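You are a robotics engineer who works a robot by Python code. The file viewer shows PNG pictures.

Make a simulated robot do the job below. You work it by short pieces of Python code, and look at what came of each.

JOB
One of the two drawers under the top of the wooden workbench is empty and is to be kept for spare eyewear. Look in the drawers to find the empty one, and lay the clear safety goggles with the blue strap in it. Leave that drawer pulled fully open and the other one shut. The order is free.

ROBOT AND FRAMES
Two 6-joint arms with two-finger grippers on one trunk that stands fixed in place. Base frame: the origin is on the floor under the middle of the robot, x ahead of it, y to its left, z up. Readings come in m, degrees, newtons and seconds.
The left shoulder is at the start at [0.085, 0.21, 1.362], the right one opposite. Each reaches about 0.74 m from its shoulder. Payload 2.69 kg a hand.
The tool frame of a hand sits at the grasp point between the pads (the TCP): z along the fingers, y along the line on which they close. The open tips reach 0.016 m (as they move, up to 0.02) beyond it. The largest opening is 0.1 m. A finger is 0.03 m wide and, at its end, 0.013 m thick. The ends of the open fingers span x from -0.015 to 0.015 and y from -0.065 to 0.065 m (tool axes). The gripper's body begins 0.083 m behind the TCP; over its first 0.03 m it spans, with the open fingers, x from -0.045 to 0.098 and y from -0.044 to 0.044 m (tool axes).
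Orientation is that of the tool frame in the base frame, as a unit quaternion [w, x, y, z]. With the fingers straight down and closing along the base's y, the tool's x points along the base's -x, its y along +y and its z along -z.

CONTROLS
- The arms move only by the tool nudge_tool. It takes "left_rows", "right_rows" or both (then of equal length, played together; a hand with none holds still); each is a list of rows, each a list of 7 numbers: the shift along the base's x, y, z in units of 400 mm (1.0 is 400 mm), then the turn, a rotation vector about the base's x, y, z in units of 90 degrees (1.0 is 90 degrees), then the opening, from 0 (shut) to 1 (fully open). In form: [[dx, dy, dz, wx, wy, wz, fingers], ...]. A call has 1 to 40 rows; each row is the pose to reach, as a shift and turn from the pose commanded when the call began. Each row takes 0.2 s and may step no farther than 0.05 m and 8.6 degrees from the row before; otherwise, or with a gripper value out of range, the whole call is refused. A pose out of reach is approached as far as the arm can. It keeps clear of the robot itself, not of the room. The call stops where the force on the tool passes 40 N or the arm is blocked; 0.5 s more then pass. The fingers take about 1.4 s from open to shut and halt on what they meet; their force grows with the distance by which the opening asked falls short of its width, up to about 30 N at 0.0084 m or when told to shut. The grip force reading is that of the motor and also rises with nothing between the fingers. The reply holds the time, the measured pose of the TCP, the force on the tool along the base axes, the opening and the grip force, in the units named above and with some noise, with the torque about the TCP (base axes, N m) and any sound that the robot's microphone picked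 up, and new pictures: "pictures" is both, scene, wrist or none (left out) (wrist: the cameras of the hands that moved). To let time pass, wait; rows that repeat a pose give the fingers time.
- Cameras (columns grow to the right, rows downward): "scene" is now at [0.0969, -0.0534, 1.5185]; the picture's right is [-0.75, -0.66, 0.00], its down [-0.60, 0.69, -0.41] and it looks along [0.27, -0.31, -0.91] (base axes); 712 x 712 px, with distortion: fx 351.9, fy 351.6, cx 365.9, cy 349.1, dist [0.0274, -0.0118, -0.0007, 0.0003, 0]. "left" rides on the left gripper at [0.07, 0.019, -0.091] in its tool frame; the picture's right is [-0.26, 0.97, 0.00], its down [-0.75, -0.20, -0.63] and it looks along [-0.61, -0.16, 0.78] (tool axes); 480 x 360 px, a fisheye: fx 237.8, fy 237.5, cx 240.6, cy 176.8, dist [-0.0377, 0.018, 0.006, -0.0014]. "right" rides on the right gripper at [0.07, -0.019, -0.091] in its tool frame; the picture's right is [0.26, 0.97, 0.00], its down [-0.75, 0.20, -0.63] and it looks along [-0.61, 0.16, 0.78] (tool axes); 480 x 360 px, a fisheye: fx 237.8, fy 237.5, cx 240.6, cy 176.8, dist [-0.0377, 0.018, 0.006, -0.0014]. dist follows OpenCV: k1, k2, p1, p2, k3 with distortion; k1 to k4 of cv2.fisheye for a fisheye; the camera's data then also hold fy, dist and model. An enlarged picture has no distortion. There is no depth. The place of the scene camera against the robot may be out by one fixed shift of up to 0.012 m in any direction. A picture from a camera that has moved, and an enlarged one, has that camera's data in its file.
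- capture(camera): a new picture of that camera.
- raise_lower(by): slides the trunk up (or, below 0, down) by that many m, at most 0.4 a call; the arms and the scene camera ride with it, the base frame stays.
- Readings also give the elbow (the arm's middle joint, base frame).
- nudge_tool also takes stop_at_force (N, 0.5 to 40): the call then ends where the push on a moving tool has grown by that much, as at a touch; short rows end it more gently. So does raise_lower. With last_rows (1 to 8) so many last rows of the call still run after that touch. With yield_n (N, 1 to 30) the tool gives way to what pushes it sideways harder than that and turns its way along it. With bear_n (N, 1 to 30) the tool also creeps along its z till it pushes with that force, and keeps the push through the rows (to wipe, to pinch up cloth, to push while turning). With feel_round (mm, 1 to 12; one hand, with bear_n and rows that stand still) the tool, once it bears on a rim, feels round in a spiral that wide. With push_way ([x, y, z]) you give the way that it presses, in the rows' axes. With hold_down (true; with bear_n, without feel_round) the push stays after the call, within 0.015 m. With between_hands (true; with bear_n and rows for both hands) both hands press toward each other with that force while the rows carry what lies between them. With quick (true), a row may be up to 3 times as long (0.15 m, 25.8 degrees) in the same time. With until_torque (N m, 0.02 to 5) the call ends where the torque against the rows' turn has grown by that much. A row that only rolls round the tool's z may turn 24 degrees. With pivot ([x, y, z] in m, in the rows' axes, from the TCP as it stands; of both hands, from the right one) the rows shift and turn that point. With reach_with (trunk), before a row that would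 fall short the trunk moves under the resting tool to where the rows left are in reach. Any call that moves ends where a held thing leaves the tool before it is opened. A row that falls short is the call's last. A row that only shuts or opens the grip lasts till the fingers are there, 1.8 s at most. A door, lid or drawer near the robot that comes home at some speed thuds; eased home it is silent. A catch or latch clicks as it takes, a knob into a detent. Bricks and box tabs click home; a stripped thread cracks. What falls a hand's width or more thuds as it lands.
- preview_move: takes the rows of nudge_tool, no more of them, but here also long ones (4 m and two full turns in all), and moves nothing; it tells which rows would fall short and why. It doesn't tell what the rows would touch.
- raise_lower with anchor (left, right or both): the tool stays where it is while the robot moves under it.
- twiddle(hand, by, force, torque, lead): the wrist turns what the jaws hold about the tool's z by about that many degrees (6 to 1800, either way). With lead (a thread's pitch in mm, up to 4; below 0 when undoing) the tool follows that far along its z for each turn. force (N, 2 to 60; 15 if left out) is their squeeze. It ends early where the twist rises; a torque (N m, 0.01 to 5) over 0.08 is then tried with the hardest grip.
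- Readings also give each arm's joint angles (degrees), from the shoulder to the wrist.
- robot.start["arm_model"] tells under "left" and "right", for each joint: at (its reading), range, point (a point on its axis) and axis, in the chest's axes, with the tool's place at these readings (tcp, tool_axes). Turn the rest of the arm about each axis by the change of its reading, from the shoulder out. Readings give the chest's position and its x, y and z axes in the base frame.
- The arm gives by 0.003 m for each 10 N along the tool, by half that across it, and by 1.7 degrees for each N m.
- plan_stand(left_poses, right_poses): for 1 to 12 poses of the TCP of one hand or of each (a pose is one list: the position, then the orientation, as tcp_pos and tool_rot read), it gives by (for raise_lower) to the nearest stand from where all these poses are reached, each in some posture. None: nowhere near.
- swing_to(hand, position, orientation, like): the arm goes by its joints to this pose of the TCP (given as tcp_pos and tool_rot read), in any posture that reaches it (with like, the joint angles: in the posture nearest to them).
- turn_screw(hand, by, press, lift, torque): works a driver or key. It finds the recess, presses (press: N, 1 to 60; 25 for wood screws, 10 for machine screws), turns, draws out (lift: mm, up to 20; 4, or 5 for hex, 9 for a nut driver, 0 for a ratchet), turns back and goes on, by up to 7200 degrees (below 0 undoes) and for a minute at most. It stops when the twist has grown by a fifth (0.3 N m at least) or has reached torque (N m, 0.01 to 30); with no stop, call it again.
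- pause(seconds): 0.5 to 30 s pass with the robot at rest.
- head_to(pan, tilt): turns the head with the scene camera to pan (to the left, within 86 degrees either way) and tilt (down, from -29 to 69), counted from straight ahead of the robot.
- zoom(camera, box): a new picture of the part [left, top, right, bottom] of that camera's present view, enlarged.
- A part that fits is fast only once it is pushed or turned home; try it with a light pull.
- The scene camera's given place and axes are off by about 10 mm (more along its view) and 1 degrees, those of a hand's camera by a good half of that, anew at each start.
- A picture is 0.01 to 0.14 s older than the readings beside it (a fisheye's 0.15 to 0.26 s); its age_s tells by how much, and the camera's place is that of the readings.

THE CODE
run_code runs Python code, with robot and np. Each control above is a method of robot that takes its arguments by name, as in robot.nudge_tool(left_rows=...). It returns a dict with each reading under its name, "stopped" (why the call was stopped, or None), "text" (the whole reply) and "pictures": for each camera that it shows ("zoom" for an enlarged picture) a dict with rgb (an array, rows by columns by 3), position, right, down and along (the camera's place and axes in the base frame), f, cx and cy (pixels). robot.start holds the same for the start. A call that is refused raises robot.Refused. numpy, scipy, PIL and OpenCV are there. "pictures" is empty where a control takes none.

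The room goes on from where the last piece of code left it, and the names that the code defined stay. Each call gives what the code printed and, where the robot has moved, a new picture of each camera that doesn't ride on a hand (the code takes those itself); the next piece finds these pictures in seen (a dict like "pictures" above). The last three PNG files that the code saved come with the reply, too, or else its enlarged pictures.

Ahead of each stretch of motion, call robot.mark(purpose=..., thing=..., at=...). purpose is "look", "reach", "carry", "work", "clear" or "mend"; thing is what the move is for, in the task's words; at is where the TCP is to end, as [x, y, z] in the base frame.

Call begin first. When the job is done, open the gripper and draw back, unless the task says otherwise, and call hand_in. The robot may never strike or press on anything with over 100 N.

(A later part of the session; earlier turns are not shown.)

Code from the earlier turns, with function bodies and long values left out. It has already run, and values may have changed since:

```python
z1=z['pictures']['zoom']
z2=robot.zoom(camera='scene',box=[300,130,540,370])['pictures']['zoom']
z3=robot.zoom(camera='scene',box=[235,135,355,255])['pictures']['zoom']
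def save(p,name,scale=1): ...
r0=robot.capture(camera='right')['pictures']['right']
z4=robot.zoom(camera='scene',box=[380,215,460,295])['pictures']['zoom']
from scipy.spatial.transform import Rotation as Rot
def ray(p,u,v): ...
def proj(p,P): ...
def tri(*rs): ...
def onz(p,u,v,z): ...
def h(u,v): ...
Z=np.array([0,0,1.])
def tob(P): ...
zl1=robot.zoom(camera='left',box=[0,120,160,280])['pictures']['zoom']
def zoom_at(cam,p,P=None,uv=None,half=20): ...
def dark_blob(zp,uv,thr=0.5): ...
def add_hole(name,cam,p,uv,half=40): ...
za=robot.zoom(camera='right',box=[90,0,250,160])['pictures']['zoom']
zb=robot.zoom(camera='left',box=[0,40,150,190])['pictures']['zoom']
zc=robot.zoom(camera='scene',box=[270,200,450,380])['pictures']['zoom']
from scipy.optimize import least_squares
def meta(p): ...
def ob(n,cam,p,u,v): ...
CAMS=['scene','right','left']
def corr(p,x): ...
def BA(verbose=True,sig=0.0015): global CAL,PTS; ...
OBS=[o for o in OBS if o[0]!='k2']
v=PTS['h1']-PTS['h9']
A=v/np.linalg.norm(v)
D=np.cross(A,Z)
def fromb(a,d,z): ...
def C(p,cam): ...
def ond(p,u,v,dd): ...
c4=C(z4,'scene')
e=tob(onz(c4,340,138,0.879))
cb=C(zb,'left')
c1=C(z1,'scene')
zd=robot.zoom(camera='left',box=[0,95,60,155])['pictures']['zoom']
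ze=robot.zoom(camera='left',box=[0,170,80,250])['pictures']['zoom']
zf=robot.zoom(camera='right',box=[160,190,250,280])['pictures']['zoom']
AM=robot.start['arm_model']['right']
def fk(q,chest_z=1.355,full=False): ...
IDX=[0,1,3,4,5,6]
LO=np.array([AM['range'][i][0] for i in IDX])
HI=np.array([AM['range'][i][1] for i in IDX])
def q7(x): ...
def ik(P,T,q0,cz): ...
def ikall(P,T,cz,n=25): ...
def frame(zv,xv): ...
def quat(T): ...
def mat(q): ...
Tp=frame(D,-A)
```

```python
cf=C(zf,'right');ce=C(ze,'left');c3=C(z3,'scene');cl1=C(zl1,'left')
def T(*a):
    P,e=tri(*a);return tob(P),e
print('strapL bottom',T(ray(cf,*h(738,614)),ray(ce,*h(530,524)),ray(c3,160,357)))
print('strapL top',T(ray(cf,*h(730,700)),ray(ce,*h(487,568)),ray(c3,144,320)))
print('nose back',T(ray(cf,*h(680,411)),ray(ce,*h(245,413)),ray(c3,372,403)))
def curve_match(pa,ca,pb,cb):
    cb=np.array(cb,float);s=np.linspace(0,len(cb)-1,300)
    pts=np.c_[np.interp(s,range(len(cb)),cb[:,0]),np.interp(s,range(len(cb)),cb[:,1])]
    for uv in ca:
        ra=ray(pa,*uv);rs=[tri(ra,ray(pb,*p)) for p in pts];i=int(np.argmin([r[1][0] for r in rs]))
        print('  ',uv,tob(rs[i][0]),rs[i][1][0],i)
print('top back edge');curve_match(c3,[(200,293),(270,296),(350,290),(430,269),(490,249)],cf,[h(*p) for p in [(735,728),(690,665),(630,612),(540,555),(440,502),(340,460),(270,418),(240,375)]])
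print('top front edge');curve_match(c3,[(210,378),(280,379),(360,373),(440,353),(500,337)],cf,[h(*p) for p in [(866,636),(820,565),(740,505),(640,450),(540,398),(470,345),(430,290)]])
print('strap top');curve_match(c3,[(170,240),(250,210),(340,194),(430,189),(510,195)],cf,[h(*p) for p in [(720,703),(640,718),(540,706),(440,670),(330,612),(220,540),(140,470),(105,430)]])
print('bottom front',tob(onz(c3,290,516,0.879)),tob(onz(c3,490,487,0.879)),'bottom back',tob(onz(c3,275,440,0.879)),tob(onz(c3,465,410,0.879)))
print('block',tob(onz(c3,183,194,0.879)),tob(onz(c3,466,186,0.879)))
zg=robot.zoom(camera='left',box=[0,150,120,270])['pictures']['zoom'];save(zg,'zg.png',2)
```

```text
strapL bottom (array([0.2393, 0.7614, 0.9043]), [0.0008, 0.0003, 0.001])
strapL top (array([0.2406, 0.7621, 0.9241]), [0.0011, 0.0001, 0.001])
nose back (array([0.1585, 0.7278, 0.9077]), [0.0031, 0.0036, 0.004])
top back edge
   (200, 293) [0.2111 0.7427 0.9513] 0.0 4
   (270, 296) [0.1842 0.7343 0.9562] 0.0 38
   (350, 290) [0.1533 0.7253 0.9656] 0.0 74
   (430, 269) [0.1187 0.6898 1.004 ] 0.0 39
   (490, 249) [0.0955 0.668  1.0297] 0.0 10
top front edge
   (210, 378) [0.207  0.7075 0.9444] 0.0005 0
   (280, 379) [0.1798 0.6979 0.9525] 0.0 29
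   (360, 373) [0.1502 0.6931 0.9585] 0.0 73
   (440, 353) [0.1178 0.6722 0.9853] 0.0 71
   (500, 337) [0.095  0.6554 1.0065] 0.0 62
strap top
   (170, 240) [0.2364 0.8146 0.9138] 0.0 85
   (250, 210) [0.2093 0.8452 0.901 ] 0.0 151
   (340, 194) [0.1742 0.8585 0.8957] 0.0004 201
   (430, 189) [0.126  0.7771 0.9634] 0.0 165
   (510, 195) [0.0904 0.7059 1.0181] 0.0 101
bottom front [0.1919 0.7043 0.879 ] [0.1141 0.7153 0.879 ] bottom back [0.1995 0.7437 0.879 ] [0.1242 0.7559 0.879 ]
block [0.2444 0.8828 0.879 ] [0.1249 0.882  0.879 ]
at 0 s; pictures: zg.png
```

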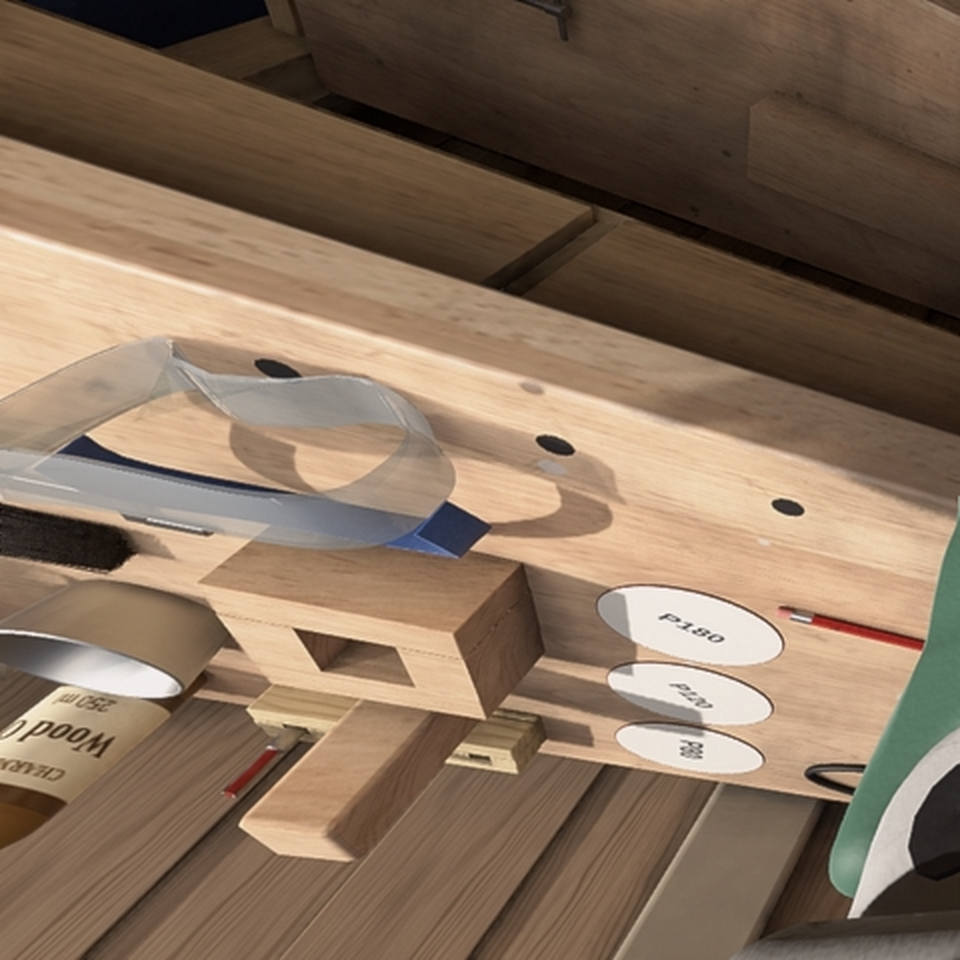

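```python
def Tg(yaw,tilt,side):
    y=np.radians(yaw);t=np.radians(tilt)
    Dg=np.cos(y)*D+np.sin(y)*A;Ag=np.cos(y)*A-np.sin(y)*D
    return frame(-Z*np.cos(t)+Dg*np.sin(t),side*Ag)
cz=1.13
for side in (-1,1):
    print('side',side)
    for nm,P,Tt in [('pull',fromb(-.138,.704,.769),Tg(0,90,side)),('open',fromb(-.138,.40,.769),Tg(0,90,side)),('gog12',fromb(.157,.727,.94),Tg(8.5,12,side)),('gog16',fromb(.157,.727,.94),Tg(8.5,16,side)),('gog20',fromb(.157,.727,.94),Tg(8.5,20,side)),('place',fromb(0,.52,.79),Tg(0,0,side))]:
        print(' ',nm)
        for q in ikall(P,Tt,cz): print('     ',q.round(0),'elbow',tob(fk(q,cz,True)[2][3]))
```

```text
side -1
  pull
      [  -7.   37.    0.   52. -105.  -39.   68.] elbow [-0.2239  0.3195  0.8986]
      [ -10.   38.    0.   82.  111.   40. -156.] elbow [-0.2374  0.3133  0.9032]
  open
      [ -50.    6.    0.   93. -129.  -50.   64.] elbow [-0.2538  0.0571  0.9257]
      [ -52.  -11.    0.  116.   48.   33. -134.] elbow [-0.1831  0.0073  0.9255]
  gog12
      [  78.   42.    0.    7. -162.   82.  103.] elbow [0.0204 0.4811 1.1541]
      [ 72.  30.   0.  28.  15. -93. -62.] elbow [0.0602 0.4595 1.1054]
      [ 83.  30.   0.   3.  13. -80. -65.] elbow [0.0782 0.4515 1.1598]
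  gog16
      [  67.   42.    0.   32. -159.   91.  109.] elbow [-0.0012  0.4851  1.1016]
      [ 65.  30.   0.  43.  15. -97. -58.] elbow [0.0461 0.459  1.0689]
  gog20
      [  62.   42.    0.   42. -158.   92.  112.] elbow [-0.0128  0.4843  1.0798]
      [ 60.  29.   0.  53.  13. -98. -56.] elbow [0.0372 0.4559 1.0466]
  place
      [   9.   52.    0.   96. -127.  102.  143.] elbow [-0.2082  0.4086  0.961 ]
side 1
  pull
      [-10.  38.   0.  82. 111.  40.  24.] elbow [-0.2374  0.3133  0.9032]
      [  -7.   37.    0.   52. -105.  -39. -112.] elbow [-0.2239  0.3195  0.8986]
  open
      [-52. -11.   0. 116.  48.  33.  46.] elbow [-0.1832  0.0073  0.9255]
      [ -50.    6.    0.   93. -129.  -50. -116.] elbow [-0.2538  0.0571  0.9257]
  gog12
      [ 83.  30.   0.   3.  13. -79. 115.] elbow [0.0782 0.4515 1.16  ]
      [  78.   42.    0.    7. -162.   82.  -77.] elbow [0.0203 0.4811 1.1541]
      [ 72.  30.   0.  28.  15. -93. 118.] elbow [0.0601 0.4596 1.1051]
  gog16
      [  67.   42.    0.   32. -159.   91.  -71.] elbow [-0.0013  0.4852  1.1015]
      [ 65.  30.   0.  44.  15. -97. 122.] elbow [0.046  0.459  1.0688]
  gog20
      [  61.   42.    0.   42. -158.   92.  -68.] elbow [-0.0129  0.4843  1.0798]
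      [ 60.  29.   0.  53.  13. -98. 124.] elbow [0.0371 0.4559 1.0466]
  place
      [   9.   52.    0.   96. -127.  102.  -37.] elbow [-0.2083  0.4086  0.9611]
at 0 s; pictures: none, as the robot has not moved
```

```python
P0=np.array(robot.start['right_tcp_pos']);T0=mat(robot.start['right_tool_rot']);Q0=np.array(robot.start['right_joint angles'])
def row(P,Tt,g,Pb,Tb): return list((P-Pb)/0.4)+list(Rot.from_matrix(Tt@Tb.T).as_rotvec()/(np.pi/2))+[g]
dz=0.2
for side in (-1,1):
    way=[(fromb(-.138,.62,.769+dz),Tg(0,90,side)),(fromb(-.138,.704,.769+dz),Tg(0,90,side)),(fromb(-.138,.5,.769+dz),Tg(0,90,side)),(fromb(-.138,.4,.769+dz),Tg(0,90,side)),(fromb(-.138,.35,.769+dz),Tg(0,90,side)),(fromb(-.138,.30,.769+dz),Tg(0,90,side))]
    r=robot.preview_move(right_rows=[row(P,Tt,1,P0,T0) for P,Tt in way]);print(side,r['text'])
cz=1.355-dz
for side,like in ((1,[-7,34,0,75,101,39,31]),(-1,[-4,35,0,44,-113,-41,76])):
    q,e=ik(fromb(-.138,.62,.769),Tg(0,90,side),like,cz);print(q.round(0),e)
    for s in np.linspace(0,1,11):
        P,Tt=fk(Q0+(q-Q0)*s,cz);print('  ',round(s,1),tob(P),'z',tob(Tt[:,2]).round(2),'x',tob(Tt[:,0]).round(2))
```

```text
-1 every row is in reach
1 right hand would fall short: row 1, 2, 3, 4, 5, 6 (row 1: the arm can't take that pose from this posture; short by 0.174 m and 149.0 degrees; another posture of the arm reaches the last pose; with reach_with the robot looks for a place from which the rows are in reach)
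[-20.  28.   0.  93. 101.  44.  24.] 2.176647367491604e-12
   0.0 [-0.0917  0.5343  0.9157] z [ 0.  0. -1.] x [-0.71 -0.7  -0.  ]
   0.1 [-0.056   0.5425  0.8987] z [ 0.27 -0.   -0.96] x [-0.61 -0.77 -0.17]
   0.2 [-0.0257  0.5568  0.8914] z [ 0.52  0.04 -0.86] x [-0.45 -0.84 -0.31]
   0.3 [-0.0047  0.5763  0.8902] z [ 0.7   0.14 -0.7 ] x [-0.24 -0.88 -0.41]
   0.4 [0.0042 0.5993 0.891 ] z [ 0.81  0.27 -0.52] x [ 0.01 -0.89 -0.45]
   0.5 [0.0003 0.6226 0.8897] z [ 0.84  0.43 -0.34] x [ 0.26 -0.86 -0.44]
   0.6 [-0.0158  0.6428  0.8825] z [ 0.78  0.6  -0.18] x [ 0.5  -0.78 -0.38]
   0.7 [-0.0416  0.6558  0.8671] z [ 0.65  0.76 -0.06] x [ 0.71 -0.64 -0.29]
   0.8 [-0.0735  0.6581  0.8423] z [0.47 0.88 0.01] x [ 0.87 -0.46 -0.18]
   0.9 [-0.1072  0.6468  0.8088] z [0.24 0.97 0.03] x [ 0.97 -0.24 -0.08]
   1.0 [-0.138  0.62   0.769] z [ 0.  1. -0.] x [1. 0. 0.]
[ -18.   29.    0.   64. -107.  -45.   64.] 2.7708578430856395e-13
   0.0 [-0.0917  0.5343  0.9157] z [ 0.  0. -1.] x [-0.71 -0.7  -0.  ]
   0.1 [-0.1008  0.6109  0.9202] z [ 0.05  0.28 -0.96] x [-0.68 -0.69 -0.23]
   0.2 [-0.1233  0.6726  0.9315] z [ 0.04  0.52 -0.85] x [-0.64 -0.64 -0.42]
   0.3 [-0.1548  0.7157  0.9433] z [-0.02  0.71 -0.71] x [-0.62 -0.56 -0.55]
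   0.4 [-0.188   0.7392  0.9506] z [-0.1   0.84 -0.54] x [-0.63 -0.47 -0.61]
   0.5 [-0.2155  0.7452  0.9497] z [-0.18  0.91 -0.37] x [-0.68 -0.39 -0.62]
   0.6 [-0.231   0.7376  0.9382] z [-0.24  0.95 -0.21] x [-0.76 -0.32 -0.57]
   0.7 [-0.231   0.7201  0.9145] z [-0.25  0.96 -0.08] x [-0.84 -0.26 -0.47]
   0.8 [-0.2145  0.6952  0.8779] z [-0.21  0.98 -0.  ] x [-0.92 -0.2  -0.33]
   0.9 [-0.1827  0.6627  0.8286] z [-0.12  0.99  0.03] x [-0.98 -0.12 -0.17]
   1.0 [-0.138  0.62   0.769] z [-0.  1.  0.] x [-1.  0. -0.]
at 0 s; pictures: scene
```

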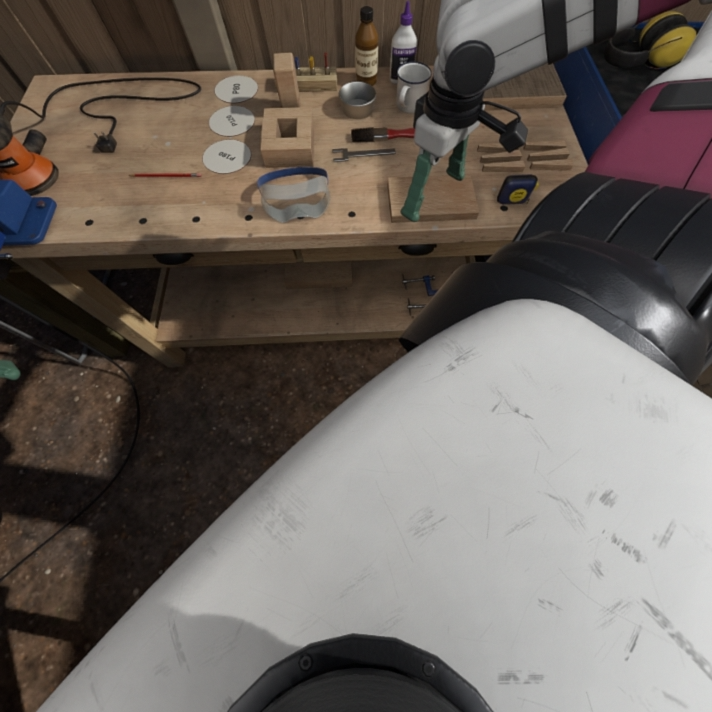

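```python
from scipy.spatial.transform import Slerp
from scipy.interpolate import PchipInterpolator, CubicSpline
def path(way,vmax=0.035,wmax=7.0,ease=True,nmin=2):
    """way: list of (P,T,g), first = start. Smooth path, returned as list of poses."""
    Ps=np.array([w[0] for w in way]);gs=np.array([w[2] for w in way],float)
    rv=np.array([Rot.from_matrix(w[1]@way[0][1].T).as_rotvec() for w in way])
    seg=[max(np.linalg.norm(Ps[i+1]-Ps[i])/vmax,np.degrees(Rot.from_matrix(way[i+1][1]@way[i][1].T).magnitude())/wmax,1e-3) for i in range(len(way)-1)]
    s=np.r_[0,np.cumsum(seg)]
    fp=PchipInterpolator(s,np.array([tob(p) for p in Ps]));fr=PchipInterpolator(s,rv);fg=PchipInterpolator(s,gs)
    u=np.linspace(0,s[-1],400);pp=fp(u);rr=Rot.from_rotvec(fr(u))
    c=np.r_[0,np.cumsum(np.maximum(np.linalg.norm(np.diff(pp,axis=0),axis=1)/vmax,np.degrees((rr[1:]*rr[:-1].inv()).magnitude())/wmax)+1e-9)]
    L=c[-1];n=max(nmin,int(np.ceil(L+(2 if ease else 0))))
    w=np.ones(n)
    if ease:
        for i,f in enumerate((0.33,0.7)):
            if i<n: w[i]=min(w[i],f);w[-1-i]=min(w[-1-i],f)
    uu=np.interp(np.cumsum(w)/w.sum()*L,c,u)
    return [(fromb(*fp(x)),Rot.from_rotvec(fr(x)).as_matrix()@way[0][1],float(np.clip(fg(x),0,1))) for x in uu]
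def sim(ps,q,cz):
    for P,Tt,g in ps:
        q,e=ik(P,Tt,q,cz);pts=fk(q,cz,True)[2]
        print(tob(P).round(3),q.round(0),round(e,1),'elb',tob(pts[3]).round(2),'wr',tob(pts[5]).round(2))
    return q
ps=path([(P0-0.2*Z,T0,1),(fromb(-.138,.61,.769),Tg(0,90,-1),0.65)])
q=sim(ps,Q0,1.155)
```

```text
[-0.093  0.536  0.912] [-22. 104.   0. 128.  86. -64.  35.] 0.0 elb [-0.29  0.41  1.22] wr [-0.09  0.53  1.12]
[-0.095  0.539  0.905] [-20.  97.   0. 131.  76. -72.  37.] 0.0 elb [-0.3   0.41  1.18] wr [-0.09  0.52  1.11]
[-0.098  0.544  0.895] [-17.  85.   0. 133.  63. -84.  35.] 0.0 elb [-0.31  0.4   1.13] wr [-0.08  0.5   1.1 ]
[-0.101  0.549  0.886] [-15.  72.   0. 135.  50. -95.  30.] 0.0 elb [-0.31  0.38  1.07] wr [-0.08  0.49  1.08]
[-0.104  0.554  0.876] [ -14.   60.    0.  135.   34. -103.   20.] 0.0 elb [-0.29  0.36  1.01] wr [-0.08  0.47  1.06]
[-0.107  0.559  0.866] [ -13.   49.    0.  133.   18. -104.    8.] 0.0 elb [-0.27  0.33  0.97] wr [-0.08  0.46  1.04]
[-0.11   0.564  0.856] [ -14.   40.    0.  130.    5. -100.   -1.] 0.0 elb [-0.26  0.3   0.94] wr [-0.08  0.45  1.02]
[-0.113  0.57   0.847] [-16.  34.   0. 127.  -6. -92.  -8.] 0.0 elb [-0.25  0.28  0.92] wr [-0.08  0.43  1.  ]
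[-0.117  0.575  0.837] [-18.  29.   0. 123. -16. -82. -11.] 0.0 elb [-0.24  0.25  0.91] wr [-0.08  0.42  0.97]
[-0.12   0.58   0.827] [-20.  25.   0. 118. -25. -71. -11.] 0.0 elb [-0.24  0.23  0.9 ] wr [-0.09  0.42  0.95]
[-0.123  0.585  0.818] [-22.  23.   0. 111. -34. -61.  -7.] 0.0 elb [-0.24  0.22  0.9 ] wr [-0.09  0.41  0.92]
[-0.126  0.59   0.808] [-23.  23.   0. 103. -45. -51.   2.] 0.0 elb [-0.24  0.21  0.9 ] wr [-0.1   0.4   0.89]
[-0.129  0.595  0.798] [-24.  23.   0.  94. -60. -44.  15.] 0.0 elb [-0.25  0.21  0.91] wr [-0.11  0.4   0.86]
[-0.132  0.6    0.789] [-23.  25.   0.  85. -76. -41.  32.] 0.0 elb [-0.25  0.22  0.91] wr [-0.12  0.4   0.83]
[-0.135  0.605  0.779] [-22.  27.   0.  76. -93. -41.  48.] 0.0 elb [-0.25  0.23  0.91] wr [-0.13  0.4   0.8 ]
[-0.137  0.608  0.772] [ -20.   28.    0.   69. -103.  -44.   59.] 0.0 elb [-0.25  0.24  0.91] wr [-0.13  0.4   0.78]
[-0.138  0.61   0.769] [ -19.   28.    0.   65. -108.  -45.   63.] 0.0 elb [-0.24  0.24  0.91] wr [-0.14  0.4   0.77]
at 0 s; pictures: none, as the robot has not moved
```

```python
ST={}
def upd(r,show=True):
    ST['r']=r;ST['P']=np.array(r['right_tcp_pos']);ST['T']=mat(r['right_tool_rot']);ST['q']=np.array(r['right_joint angles'])
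    if 'chest position' in r: ST['cz']=r['chest position'][2]
    if show:
        print('stopped',r['stopped'],'t',r['time'],'tcp',tob(ST['P']),'z',tob(ST['T'][:,2]).round(3),'x',tob(ST['T'][:,0]).round(3))
        print(' F',tob(np.array(r['right_force'])).round(1),'M',tob(np.array(r['right_wrist_torque'])).round(2),'w',r['right_gripper_width'],'gf',r['right_grasp_force'],'q',ST['q'],'cz',ST.get('cz'))
        ex=[l for l in r['text'].split('\n') if not l.startswith(('left_','right_','time','chest','trunk','head'))]
        if ex: print(ex)
def play(ps,base=None,**kw):
    Pb,Tb=base if base is not None else (ST['P'],ST['T'])
    r=robot.nudge_tool(right_rows=[[float(x) for x in row(P,Tt,g,Pb,Tb)] for P,Tt,g in ps],**kw)
    ST['g']=ps[-1][2];upd(r);return r
goal=fromb(-.138,.61,.769)
robot.mark(purpose='reach',thing='right drawer pull',at=[float(x) for x in goal])
r=robot.raise_lower(by=-0.2);upd(r);print(r['left_tcp_pos'],r['left_force'])
if r['stopped'] is None:
    r=play(path([(ST['P'],ST['T'],1),(goal,Tg(0,90,-1),0.65)]))
    r1=robot.capture(camera='right')['pictures']['right'];save(r1,'r1.png',2)
    zr2=zoom_at('right',r1,P=fromb(-.138,.71,.769),half=50);save(zr2,'zr2.png',2)
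    l1=robot.capture(camera='left')['pictures']['left'];save(l1,'l1.png',2)
```

```text
stopped None t 3.0 tcp [-0.0926  0.5337  0.916 ] z [ 0.  0. -1.] x [-0.716 -0.698 -0.   ]
 F [-1.   0.6  0.1] M [ 0.    0.04 -0.02] w 0.1001 gf 0.1 q [-23.6 108.7   0.  127.1  91.6 -60.2  33.3] cz 1.1549
[0.5618, 0.211, 0.865] [-0.7, -0.6, 0.6]
stopped None t 6.8 tcp [-0.137   0.6122  0.7689] z [-0.001  1.     0.001] x [-1.    -0.001 -0.003]
 F [-0.3 -0.1  0.3] M [ 0.02 -0.02 -0.01] w 0.0657 gf 0.0 q [ -18.9   28.     0.    65.1 -107.8  -45.3   63.1] cz 1.155
["right joints allow a turn about the tool's z of: [110.0, -230.0]"]
at 7 s; pictures: scene, r1.png, zr2.png, l1.png
```

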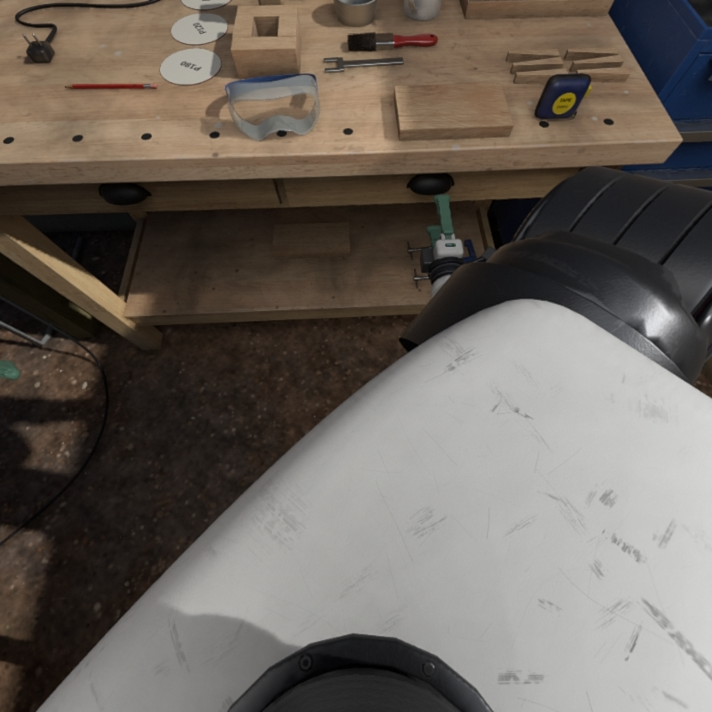

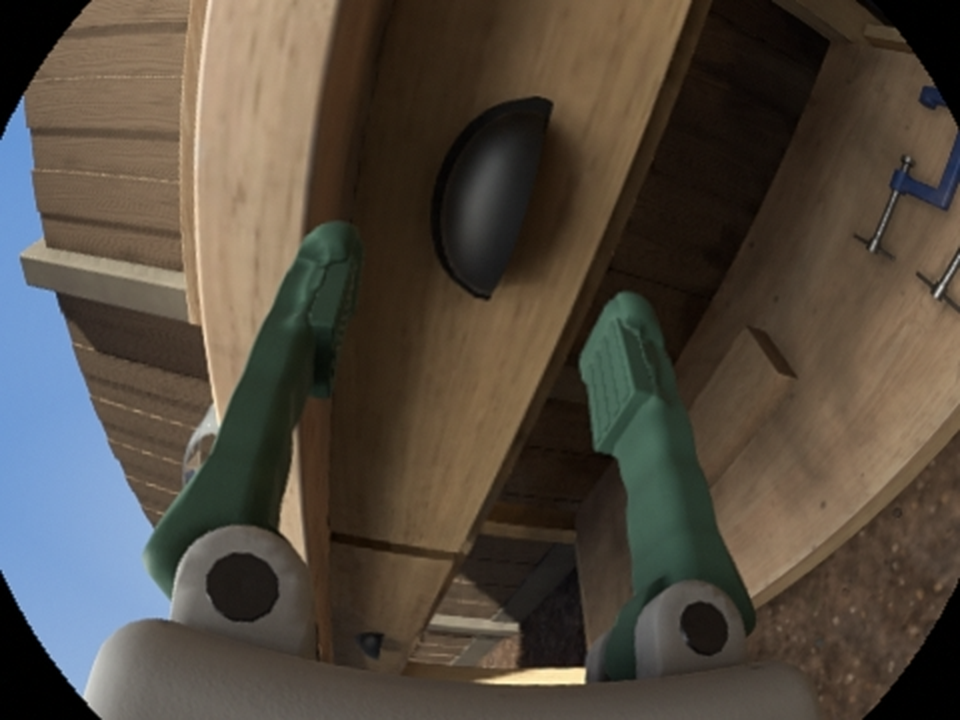

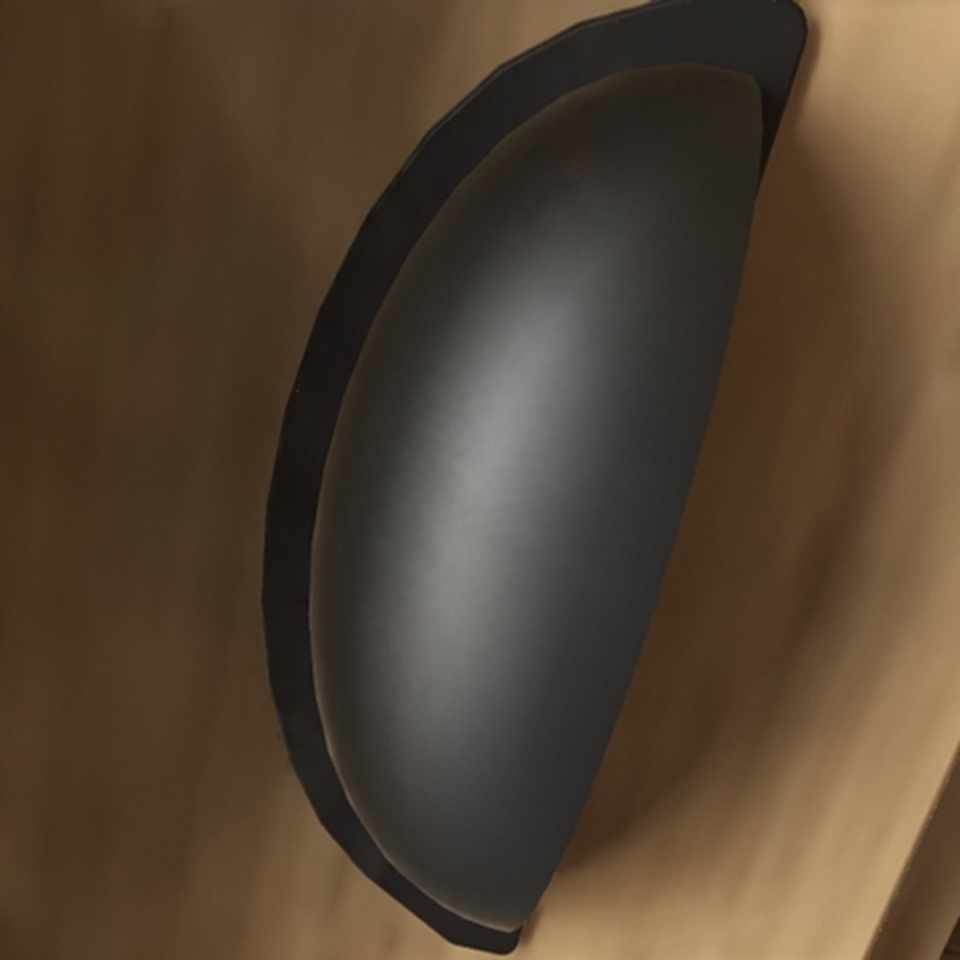

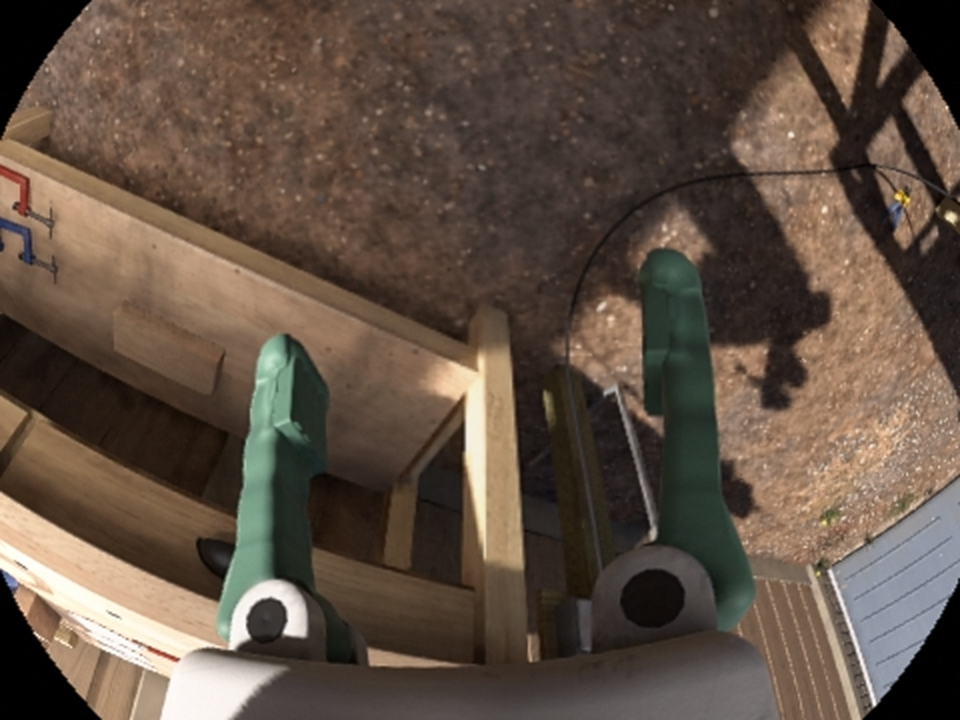

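```python
s1=seen['scene']
for n in ['h2','h3','h4','h6']: add_hole(n,'scene',s1,proj(C(s1,'scene'),PTS[n]),60)
zs1=robot.zoom(camera='scene',box=[370,150,490,270])['pictures']['zoom'];save(zs1,'zs1.png')
zs2=robot.zoom(camera='scene',box=[212,45,332,165])['pictures']['zoom'];save(zs2,'zs2.png')
zl3=robot.zoom(camera='left',box=[0,40,150,190])['pictures']['zoom'];save(zl3,'zl3.png',2)
```

```text
h2 scene [360.2951 351.8788] 1972 2.7
h3 scene [357.6976 351.9741] 1931 2.3
h4 scene [358.4073 353.3832] 1952 1.5
h6 scene [355.5684 350.2297] 1798 1.7
at 7 s; pictures: zs1.png, zs2.png, zl3.png
```

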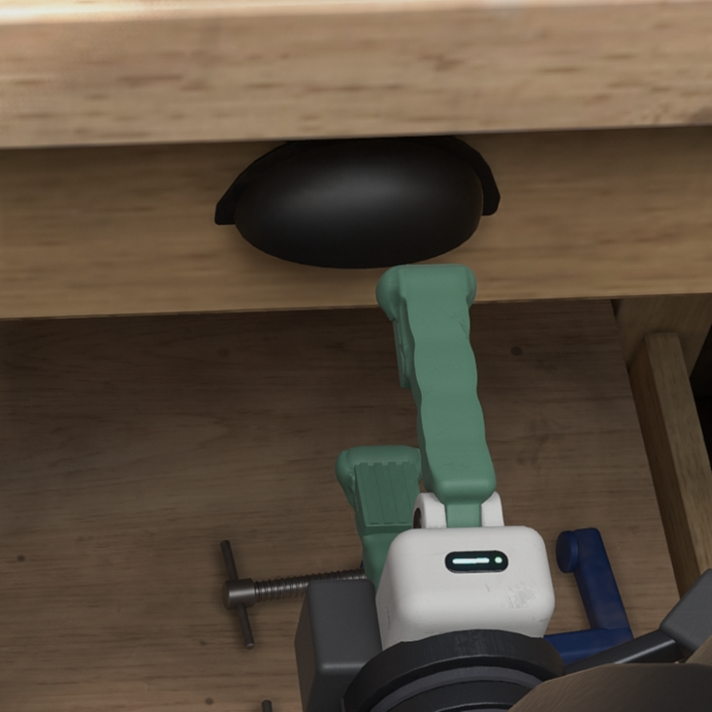

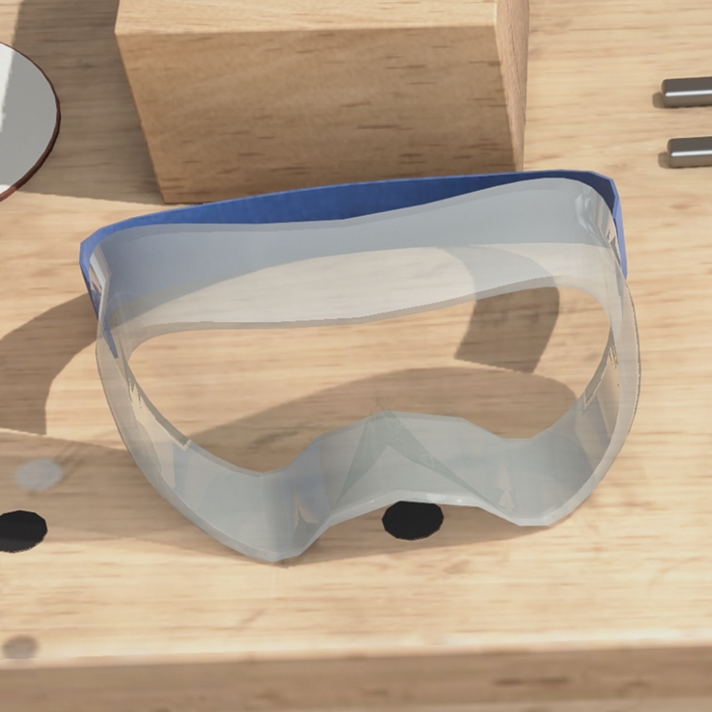

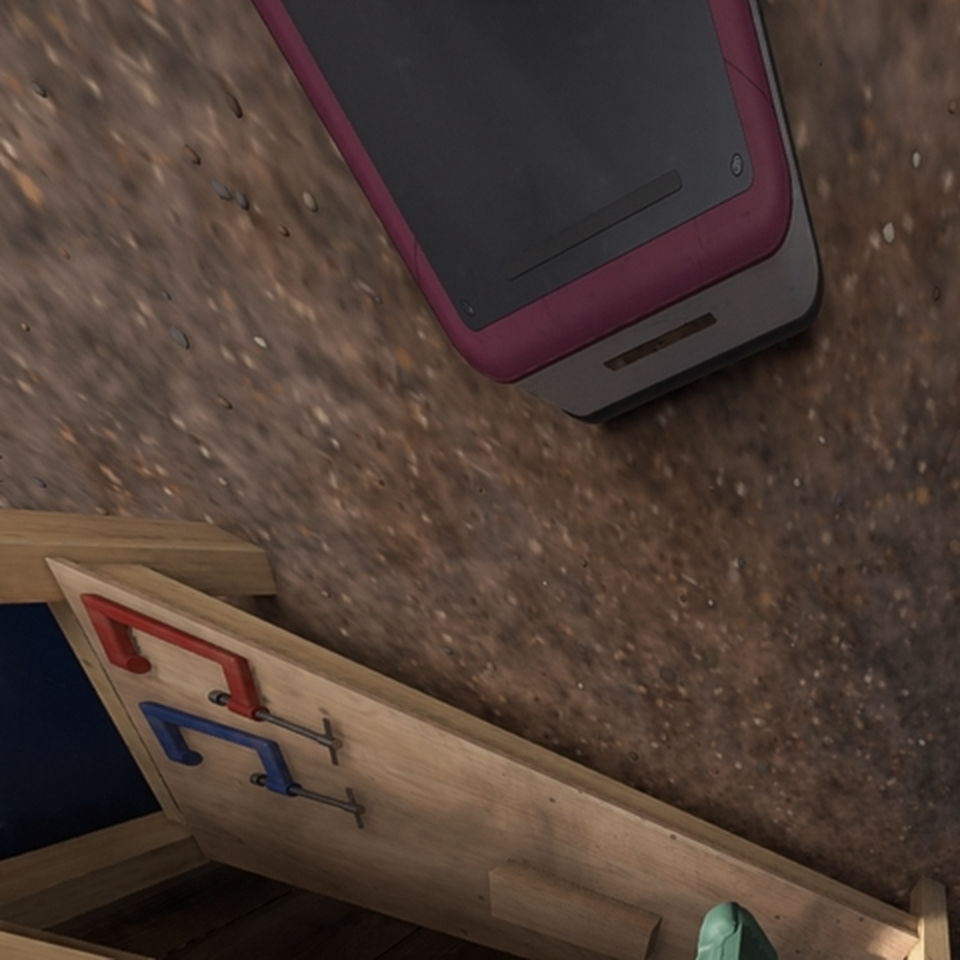

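```python
ob('earL','scene',zs1,215,224);ob('earL','right',zr2,*h(514,955))
ob('earR','scene',zs1,497,213);ob('earR','right',zr2,*h(811,12));ob('earR','scene',z4,504,288)
ob('bT','scene',zs1,238,593);ob('bT','left',zl3,*h(355,807));ob('bT','right',r1,*h(874,246))
ob('rT','left',zl3,*h(331,742));ob('rT','right',r1,*h(939,292))
BA()
cr=C(zr2,'right');dd=(tob(PTS['earL'])[1]+tob(PTS['earR'])[1])/2
print('flange');
for uv in [(425,135),(365,225),(315,325),(285,405),(268,500),(262,600),(270,690),(290,770)]: print(tob(ond(cr,*h(*uv),dd)))
print('dome')
for uv in [(460,185),(400,268),(350,365),(325,460),(311,560),(312,660),(330,755),(755,78)]: print(tob(ond(cr,*h(*uv),dd-0.003)))
zz=(PTS['earL'][2]+PTS['earR'][2])/2
print('lip',tob(onz(C(zs1,'scene'),360,268,zz)),tob(onz(C(za,'right'),*h(566,606),zz)))
print('front top',tob(ond(C(r1,'right'),*h(368,100),dd)),'bottom',tob(ond(C(r1,'right'),*h(622,200),dd)))
print('upper fingertip by scene',tob(onz(C(zs1,'scene'),430,266,0.769+0.033+0.009)))
```

```text
scene [-0.0032  0.0102  0.0007] [-0.5137 -0.0421 -0.3308]
right [-0.0024  0.0019 -0.0001] [ 0.0742 -0.0735 -0.1316]
left [ 0.0043 -0.0008 -0.0046] [-0.2526 -0.3464 -0.0292]
bT [-0.1714  0.9496  0.2625] [0.6, 0.2, 0.5, 0.9, 1.0]
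brd [-0.054   0.694   0.8807] [0.4, 0.9]
earL [-0.0827  0.7186  0.7532] [0.8, 0.6, 0.6, 0.4]
earR [-0.1852  0.7171  0.7546] [1.0, 0.4, 1.0]
frLL [0.1776 0.7202 0.7144] [0.8, 1.1]
h1 [0.6376 0.7187 0.8815] [0.5, 1.2, 0.4]
h2 [0.5179 0.7196 0.8814] [0.2, 0.6, 0.3]
h3 [0.3974 0.7199 0.8813] [0.1, 0.1, 0.2, 0.1]
h4 [0.277  0.7207 0.8812] [0.3, 0.3, 0.1, 0.2]
h6 [0.0362 0.7209 0.8811] [0.9, 0.9, 0.3, 0.7]
h9 [-0.3225  0.7207  0.8813] [0.6, 0.3]
k1 [-0.1912  0.7819  0.2519] [0.3, 0.4]
rT [-0.181   0.8262  0.2631] [1.3, 0.3, 0.4, 0.5, 0.7]
ws [-0.1547  0.673   0.8776] [0.4, 0.9]
flange
[-0.1666  0.7179  0.7852]
[-0.1577  0.7179  0.7888]
[-0.1477  0.7179  0.7915]
[-0.1394  0.7179  0.7928]
[-0.1296  0.7179  0.7926]
[-0.1189  0.7179  0.7912]
[-0.1091  0.7179  0.7884]
[-0.1002  0.7179  0.7843]
dome
[-0.164   0.7149  0.7811]
[-0.1556  0.7149  0.7848]
[-0.1458  0.7149  0.7874]
[-0.1362  0.7149  0.7878]
[-0.1258  0.7149  0.7871]
[-0.1151  0.7149  0.7847]
[-0.1047  0.7149  0.7805]
[-0.1792  0.7149  0.7579]
lip [-0.1334  0.6936  0.7539] [-0.1374  0.6941  0.7539]
front top [-0.1676  0.7179  0.8291] bottom [-0.1523  0.7179  0.7109]
upper fingertip by scene [-0.1389  0.6326  0.811 ]
at 7 s; pictures: none, as the robot has not moved
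```

```python
Tp=Tg(0,90,-1);aP=-0.134;zP=0.771
robot.mark(purpose='reach',thing='right drawer pull',at=[float(x) for x in fromb(aP,.699,zP)])
CMD=(fromb(-.138,.61,.769),Tp)
r=play(path([(ST['P'],ST['T'],0.65),(fromb(aP,.690,zP),Tp,0.54)],vmax=0.025))
if r['stopped'] is None:
    r=play([(fromb(aP,x,zP),Tp,0.54) for x in np.arange(0.693,0.7035,0.002)],stop_at_force=4)
r2=robot.capture(camera='right')['pictures']['right']
zr3=zoom_at('right',r2,P=fromb(aP,.705,zP),half=80);save(zr3,'zr3.png',2)
```

```text
stopped None t 8.5 tcp [-0.1323  0.6876  0.7717] z [ 0.004  1.    -0.005] x [-1.     0.004 -0.003]
 F [0.  0.  0.3] M [ 0.    0.03 -0.02] w 0.0535 gf 0.0 q [  -6.6   34.1    0.    49.1 -110.5  -40.8   71.5] cz 1.155
["right joints allow a turn about the tool's z of: [100.0, -240.0]"]
stopped stopped in row 6 (right hand): the force on the tool changed by as much as was asked; the commanded pose now lies on the row's line, as far along as the tool got t 10.4 tcp [-0.1364  0.7004  0.7698] z [-0.005  1.     0.002] x [-1.    -0.005  0.006]
 F [-0.6 -0.8 -0.2] M [ 0.04 -0.01  0.02] w 0.0535 gf 0.1 q [  -3.5   34.7    0.    43.8 -113.1  -41.2   74.6] cz 1.155
["right joints allow a turn about the tool's z of: [90.0, -240.0]", "stopped in row 6 (right hand): the force on the tool changed by as much as was asked; the commanded pose now lies on the row's line, as far along as the tool got"]
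at 10 s; pictures: scene, zr3.png
```

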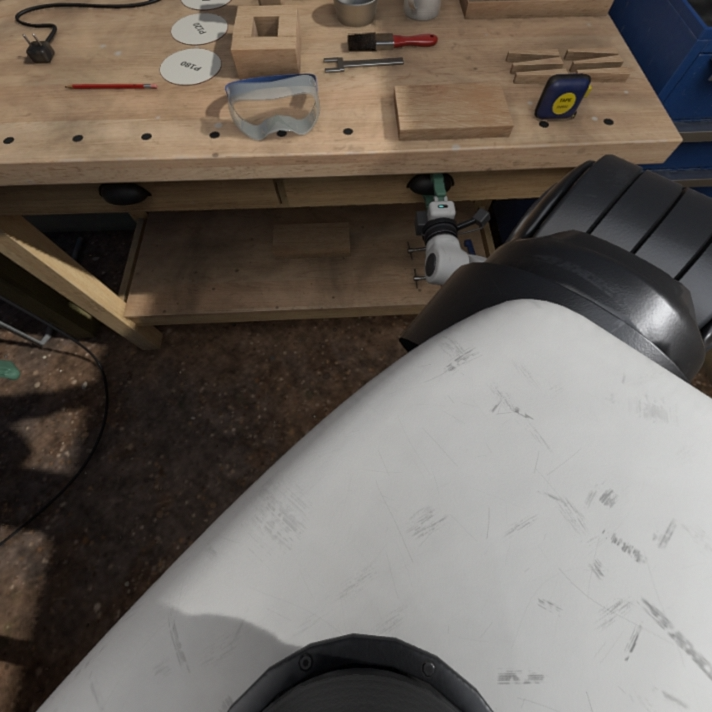

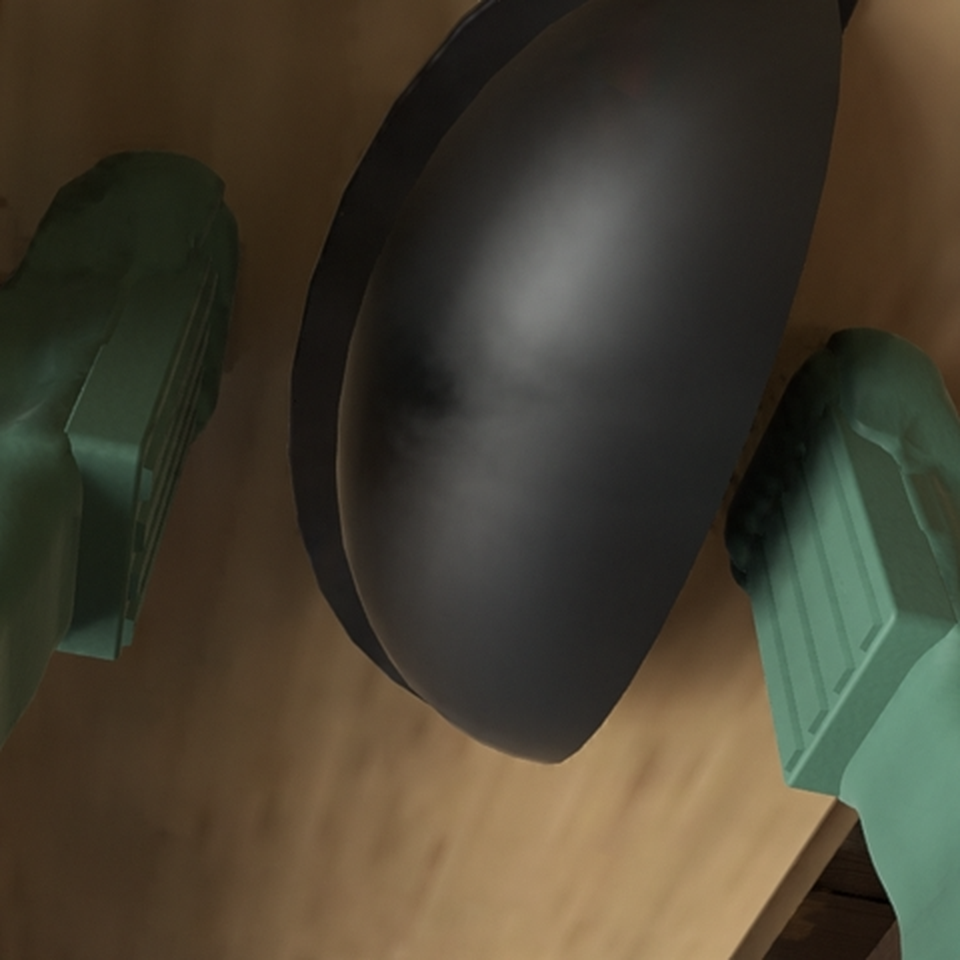

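```python
def rel(steps,**kw):
    rows=[[float(x) for x in fromb(*s[:3])/0.4]+[0,0,0,float(s[3])] for s in steps]
    r=robot.nudge_tool(right_rows=rows,**kw);ST['g']=steps[-1][3];upd(r);return r
r=rel([(0.001,-0.001,0.001,0)],stop_at_force=None) if False else rel([(0.001,-0.001,0.001,0.5),(0.001,-0.001,0.001,0)])
r2=robot.capture(camera='right')['pictures']['right']
zr3=zoom_at('right',r2,P=fromb(aP,.705,zP),half=80);save(zr3,'zr3.png',2)
```

```text
stopped None t 12.2 tcp [-0.1351  0.6993  0.7684] z [-0.008  1.    -0.001] x [-1.    -0.008  0.001]
 F [ 0.5  0.3 -3.3] M [-0.01  0.07 -0.06] w 0.0264 gf 30.0 q [  -4.1   34.6    0.    45.1 -112.   -41.    73.5] cz 1.1552
["right joints allow a turn about the tool's z of: [100.0, -240.0]"]
at 12 s; pictures: scene, zr3.png
```

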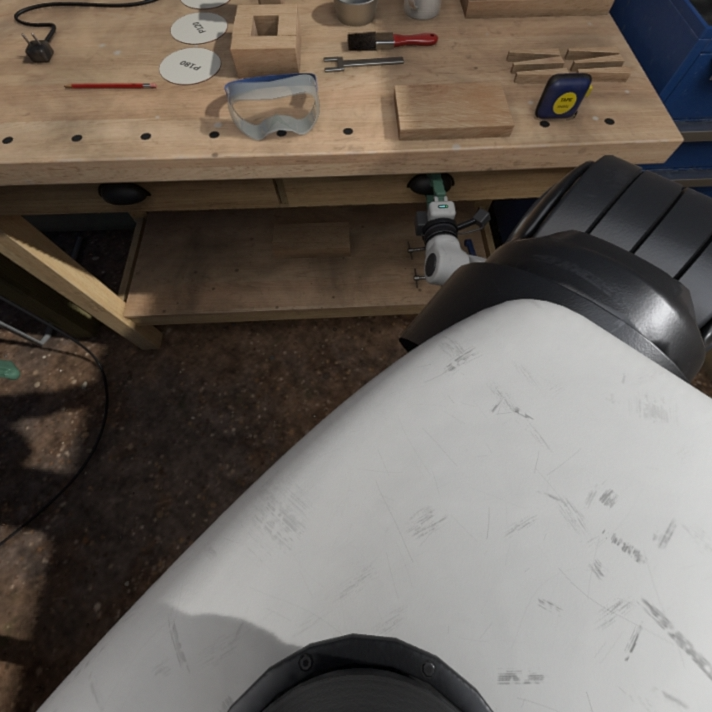

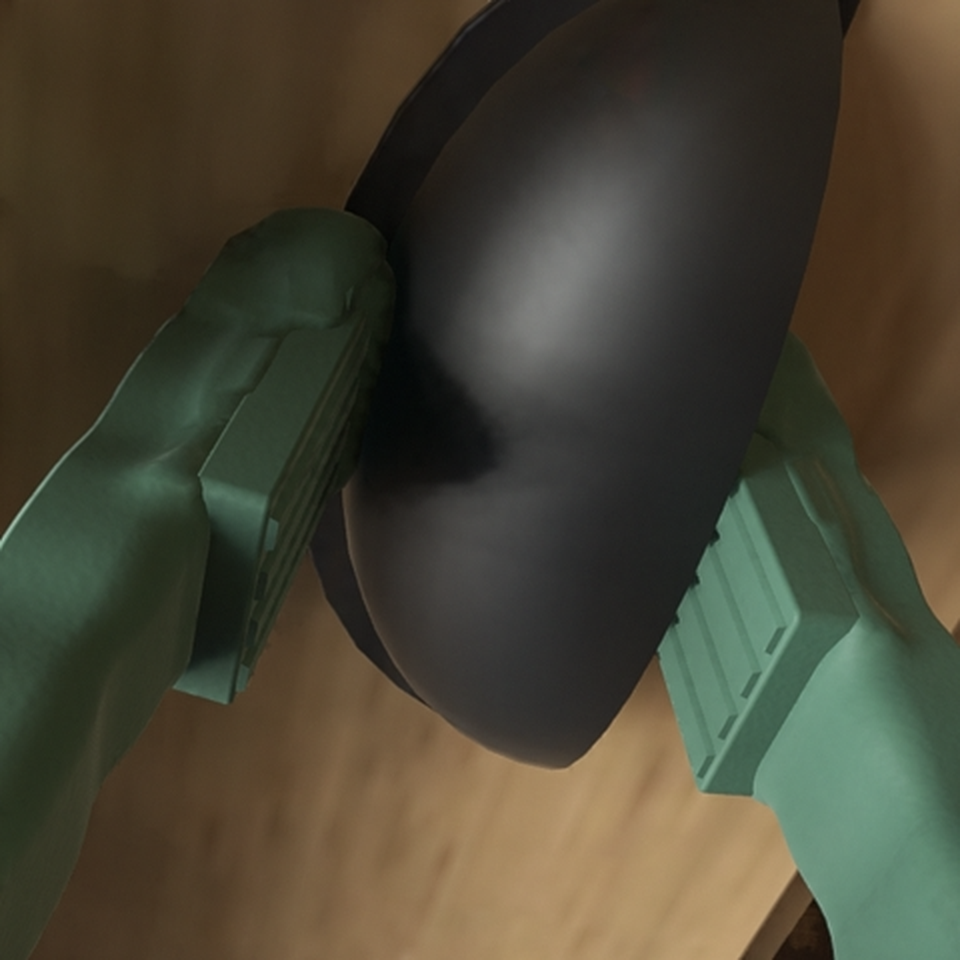

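```python
robot.mark(purpose='work',thing='right drawer',at=[float(x) for x in fromb(aP,.40,.768)])
st=np.r_[0.002,0.004,0.006,0.009,[0.012]*12,0.009,0.006];xs=np.cumsum(st);print(xs[-1])
r=rel([(0,-x,-min(0.0015,x*0.1),0) for x in xs],yield_n=6)
r3=robot.capture(camera='right')['pictures']['right'];save(r3,'r3.png',2)
```

```text
0.18000000000000002
stopped None t 16.2 tcp [-0.1362  0.5208  0.7699] z [-0.008  1.    -0.001] x [-1.    -0.008  0.001]
 F [-3.2  3.6 -2.4] M [-0.06  0.15  0.06] w 0.0264 gf 30.1 q [ -31.3   19.2    0.    78.5 -113.   -48.8   59.4] cz 1.1553
["right joints allow a turn about the tool's z of: [110.0, -230.0]"]
at 16 s; pictures: scene, r3.png
```

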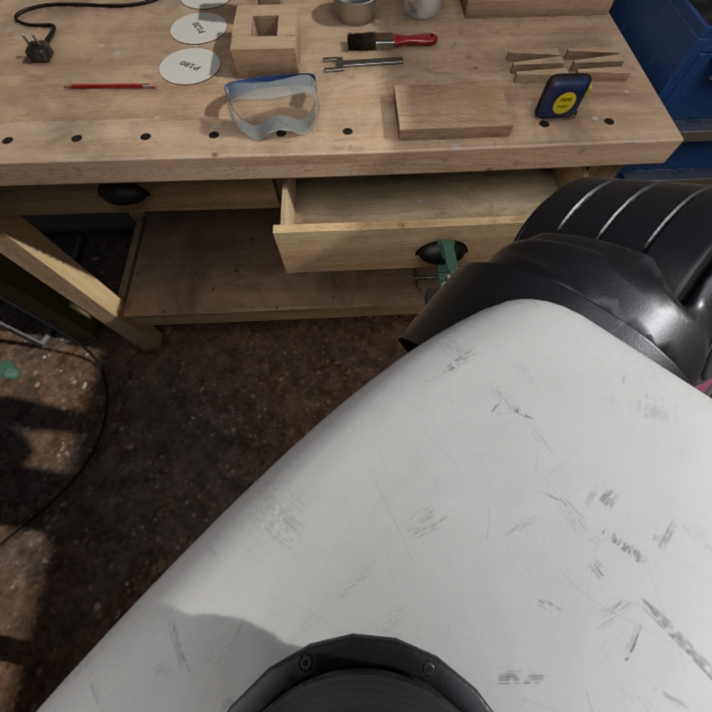

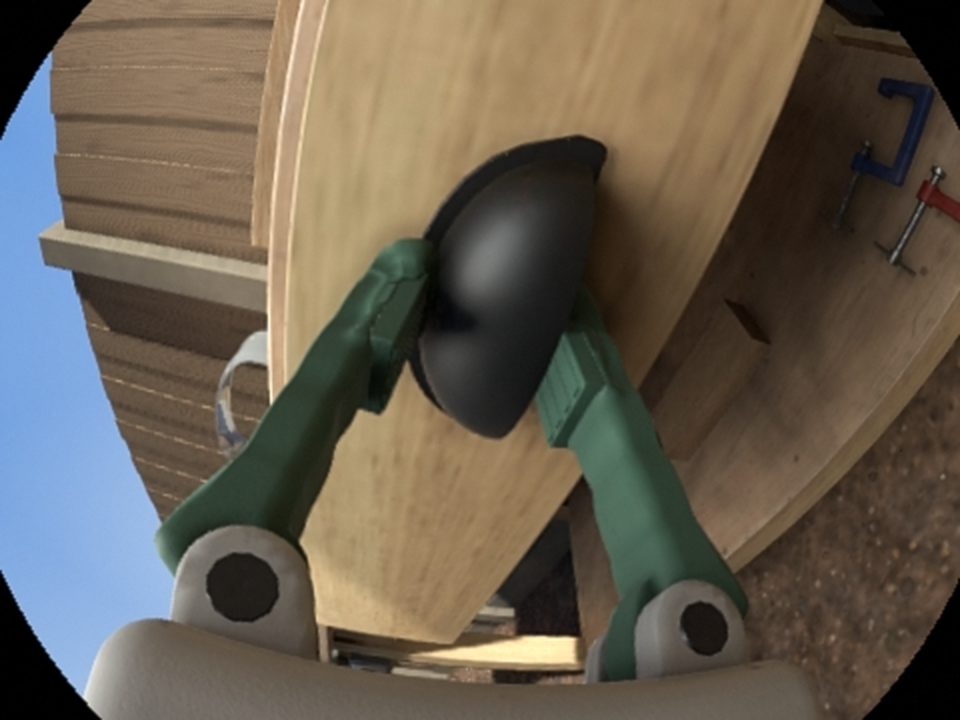

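```python
xs=np.arange(1,41)*0.005
rows=[[float(v) for v in fromb(-0.002*x/0.2,-x,0)/0.4]+[0,0,0,0] for x in xs]
pv=robot.preview_move(right_rows=rows)['text'];print(pv)
if 'every row' in pv:
    r=robot.nudge_tool(right_rows=rows,yield_n=6,stop_at_force=9);upd(r)
    r3=robot.capture(camera='right')['pictures']['right'];save(r3,'r3.png',2)
    zs3=robot.zoom(camera='scene',box=[260,120,600,460])['pictures']['zoom'];save(zs3,'zs3.png')
```

```text
every row is in reach
stopped None t 24.6 tcp [-0.1388  0.321   0.7688] z [-0.008  1.    -0.001] x [-1.    -0.008  0.001]
 F [-2.6  4.1 -2.7] M [0.03 0.07 0.08] w 0.0264 gf 30.1 q [ -55.7   -2.7    0.    85.9 -145.1  -58.9   76.3] cz 1.1554
["right joints allow a turn about the tool's z of: [90.0, -240.0]"]
at 25 s; pictures: scene, r3.png, zs3.png
```

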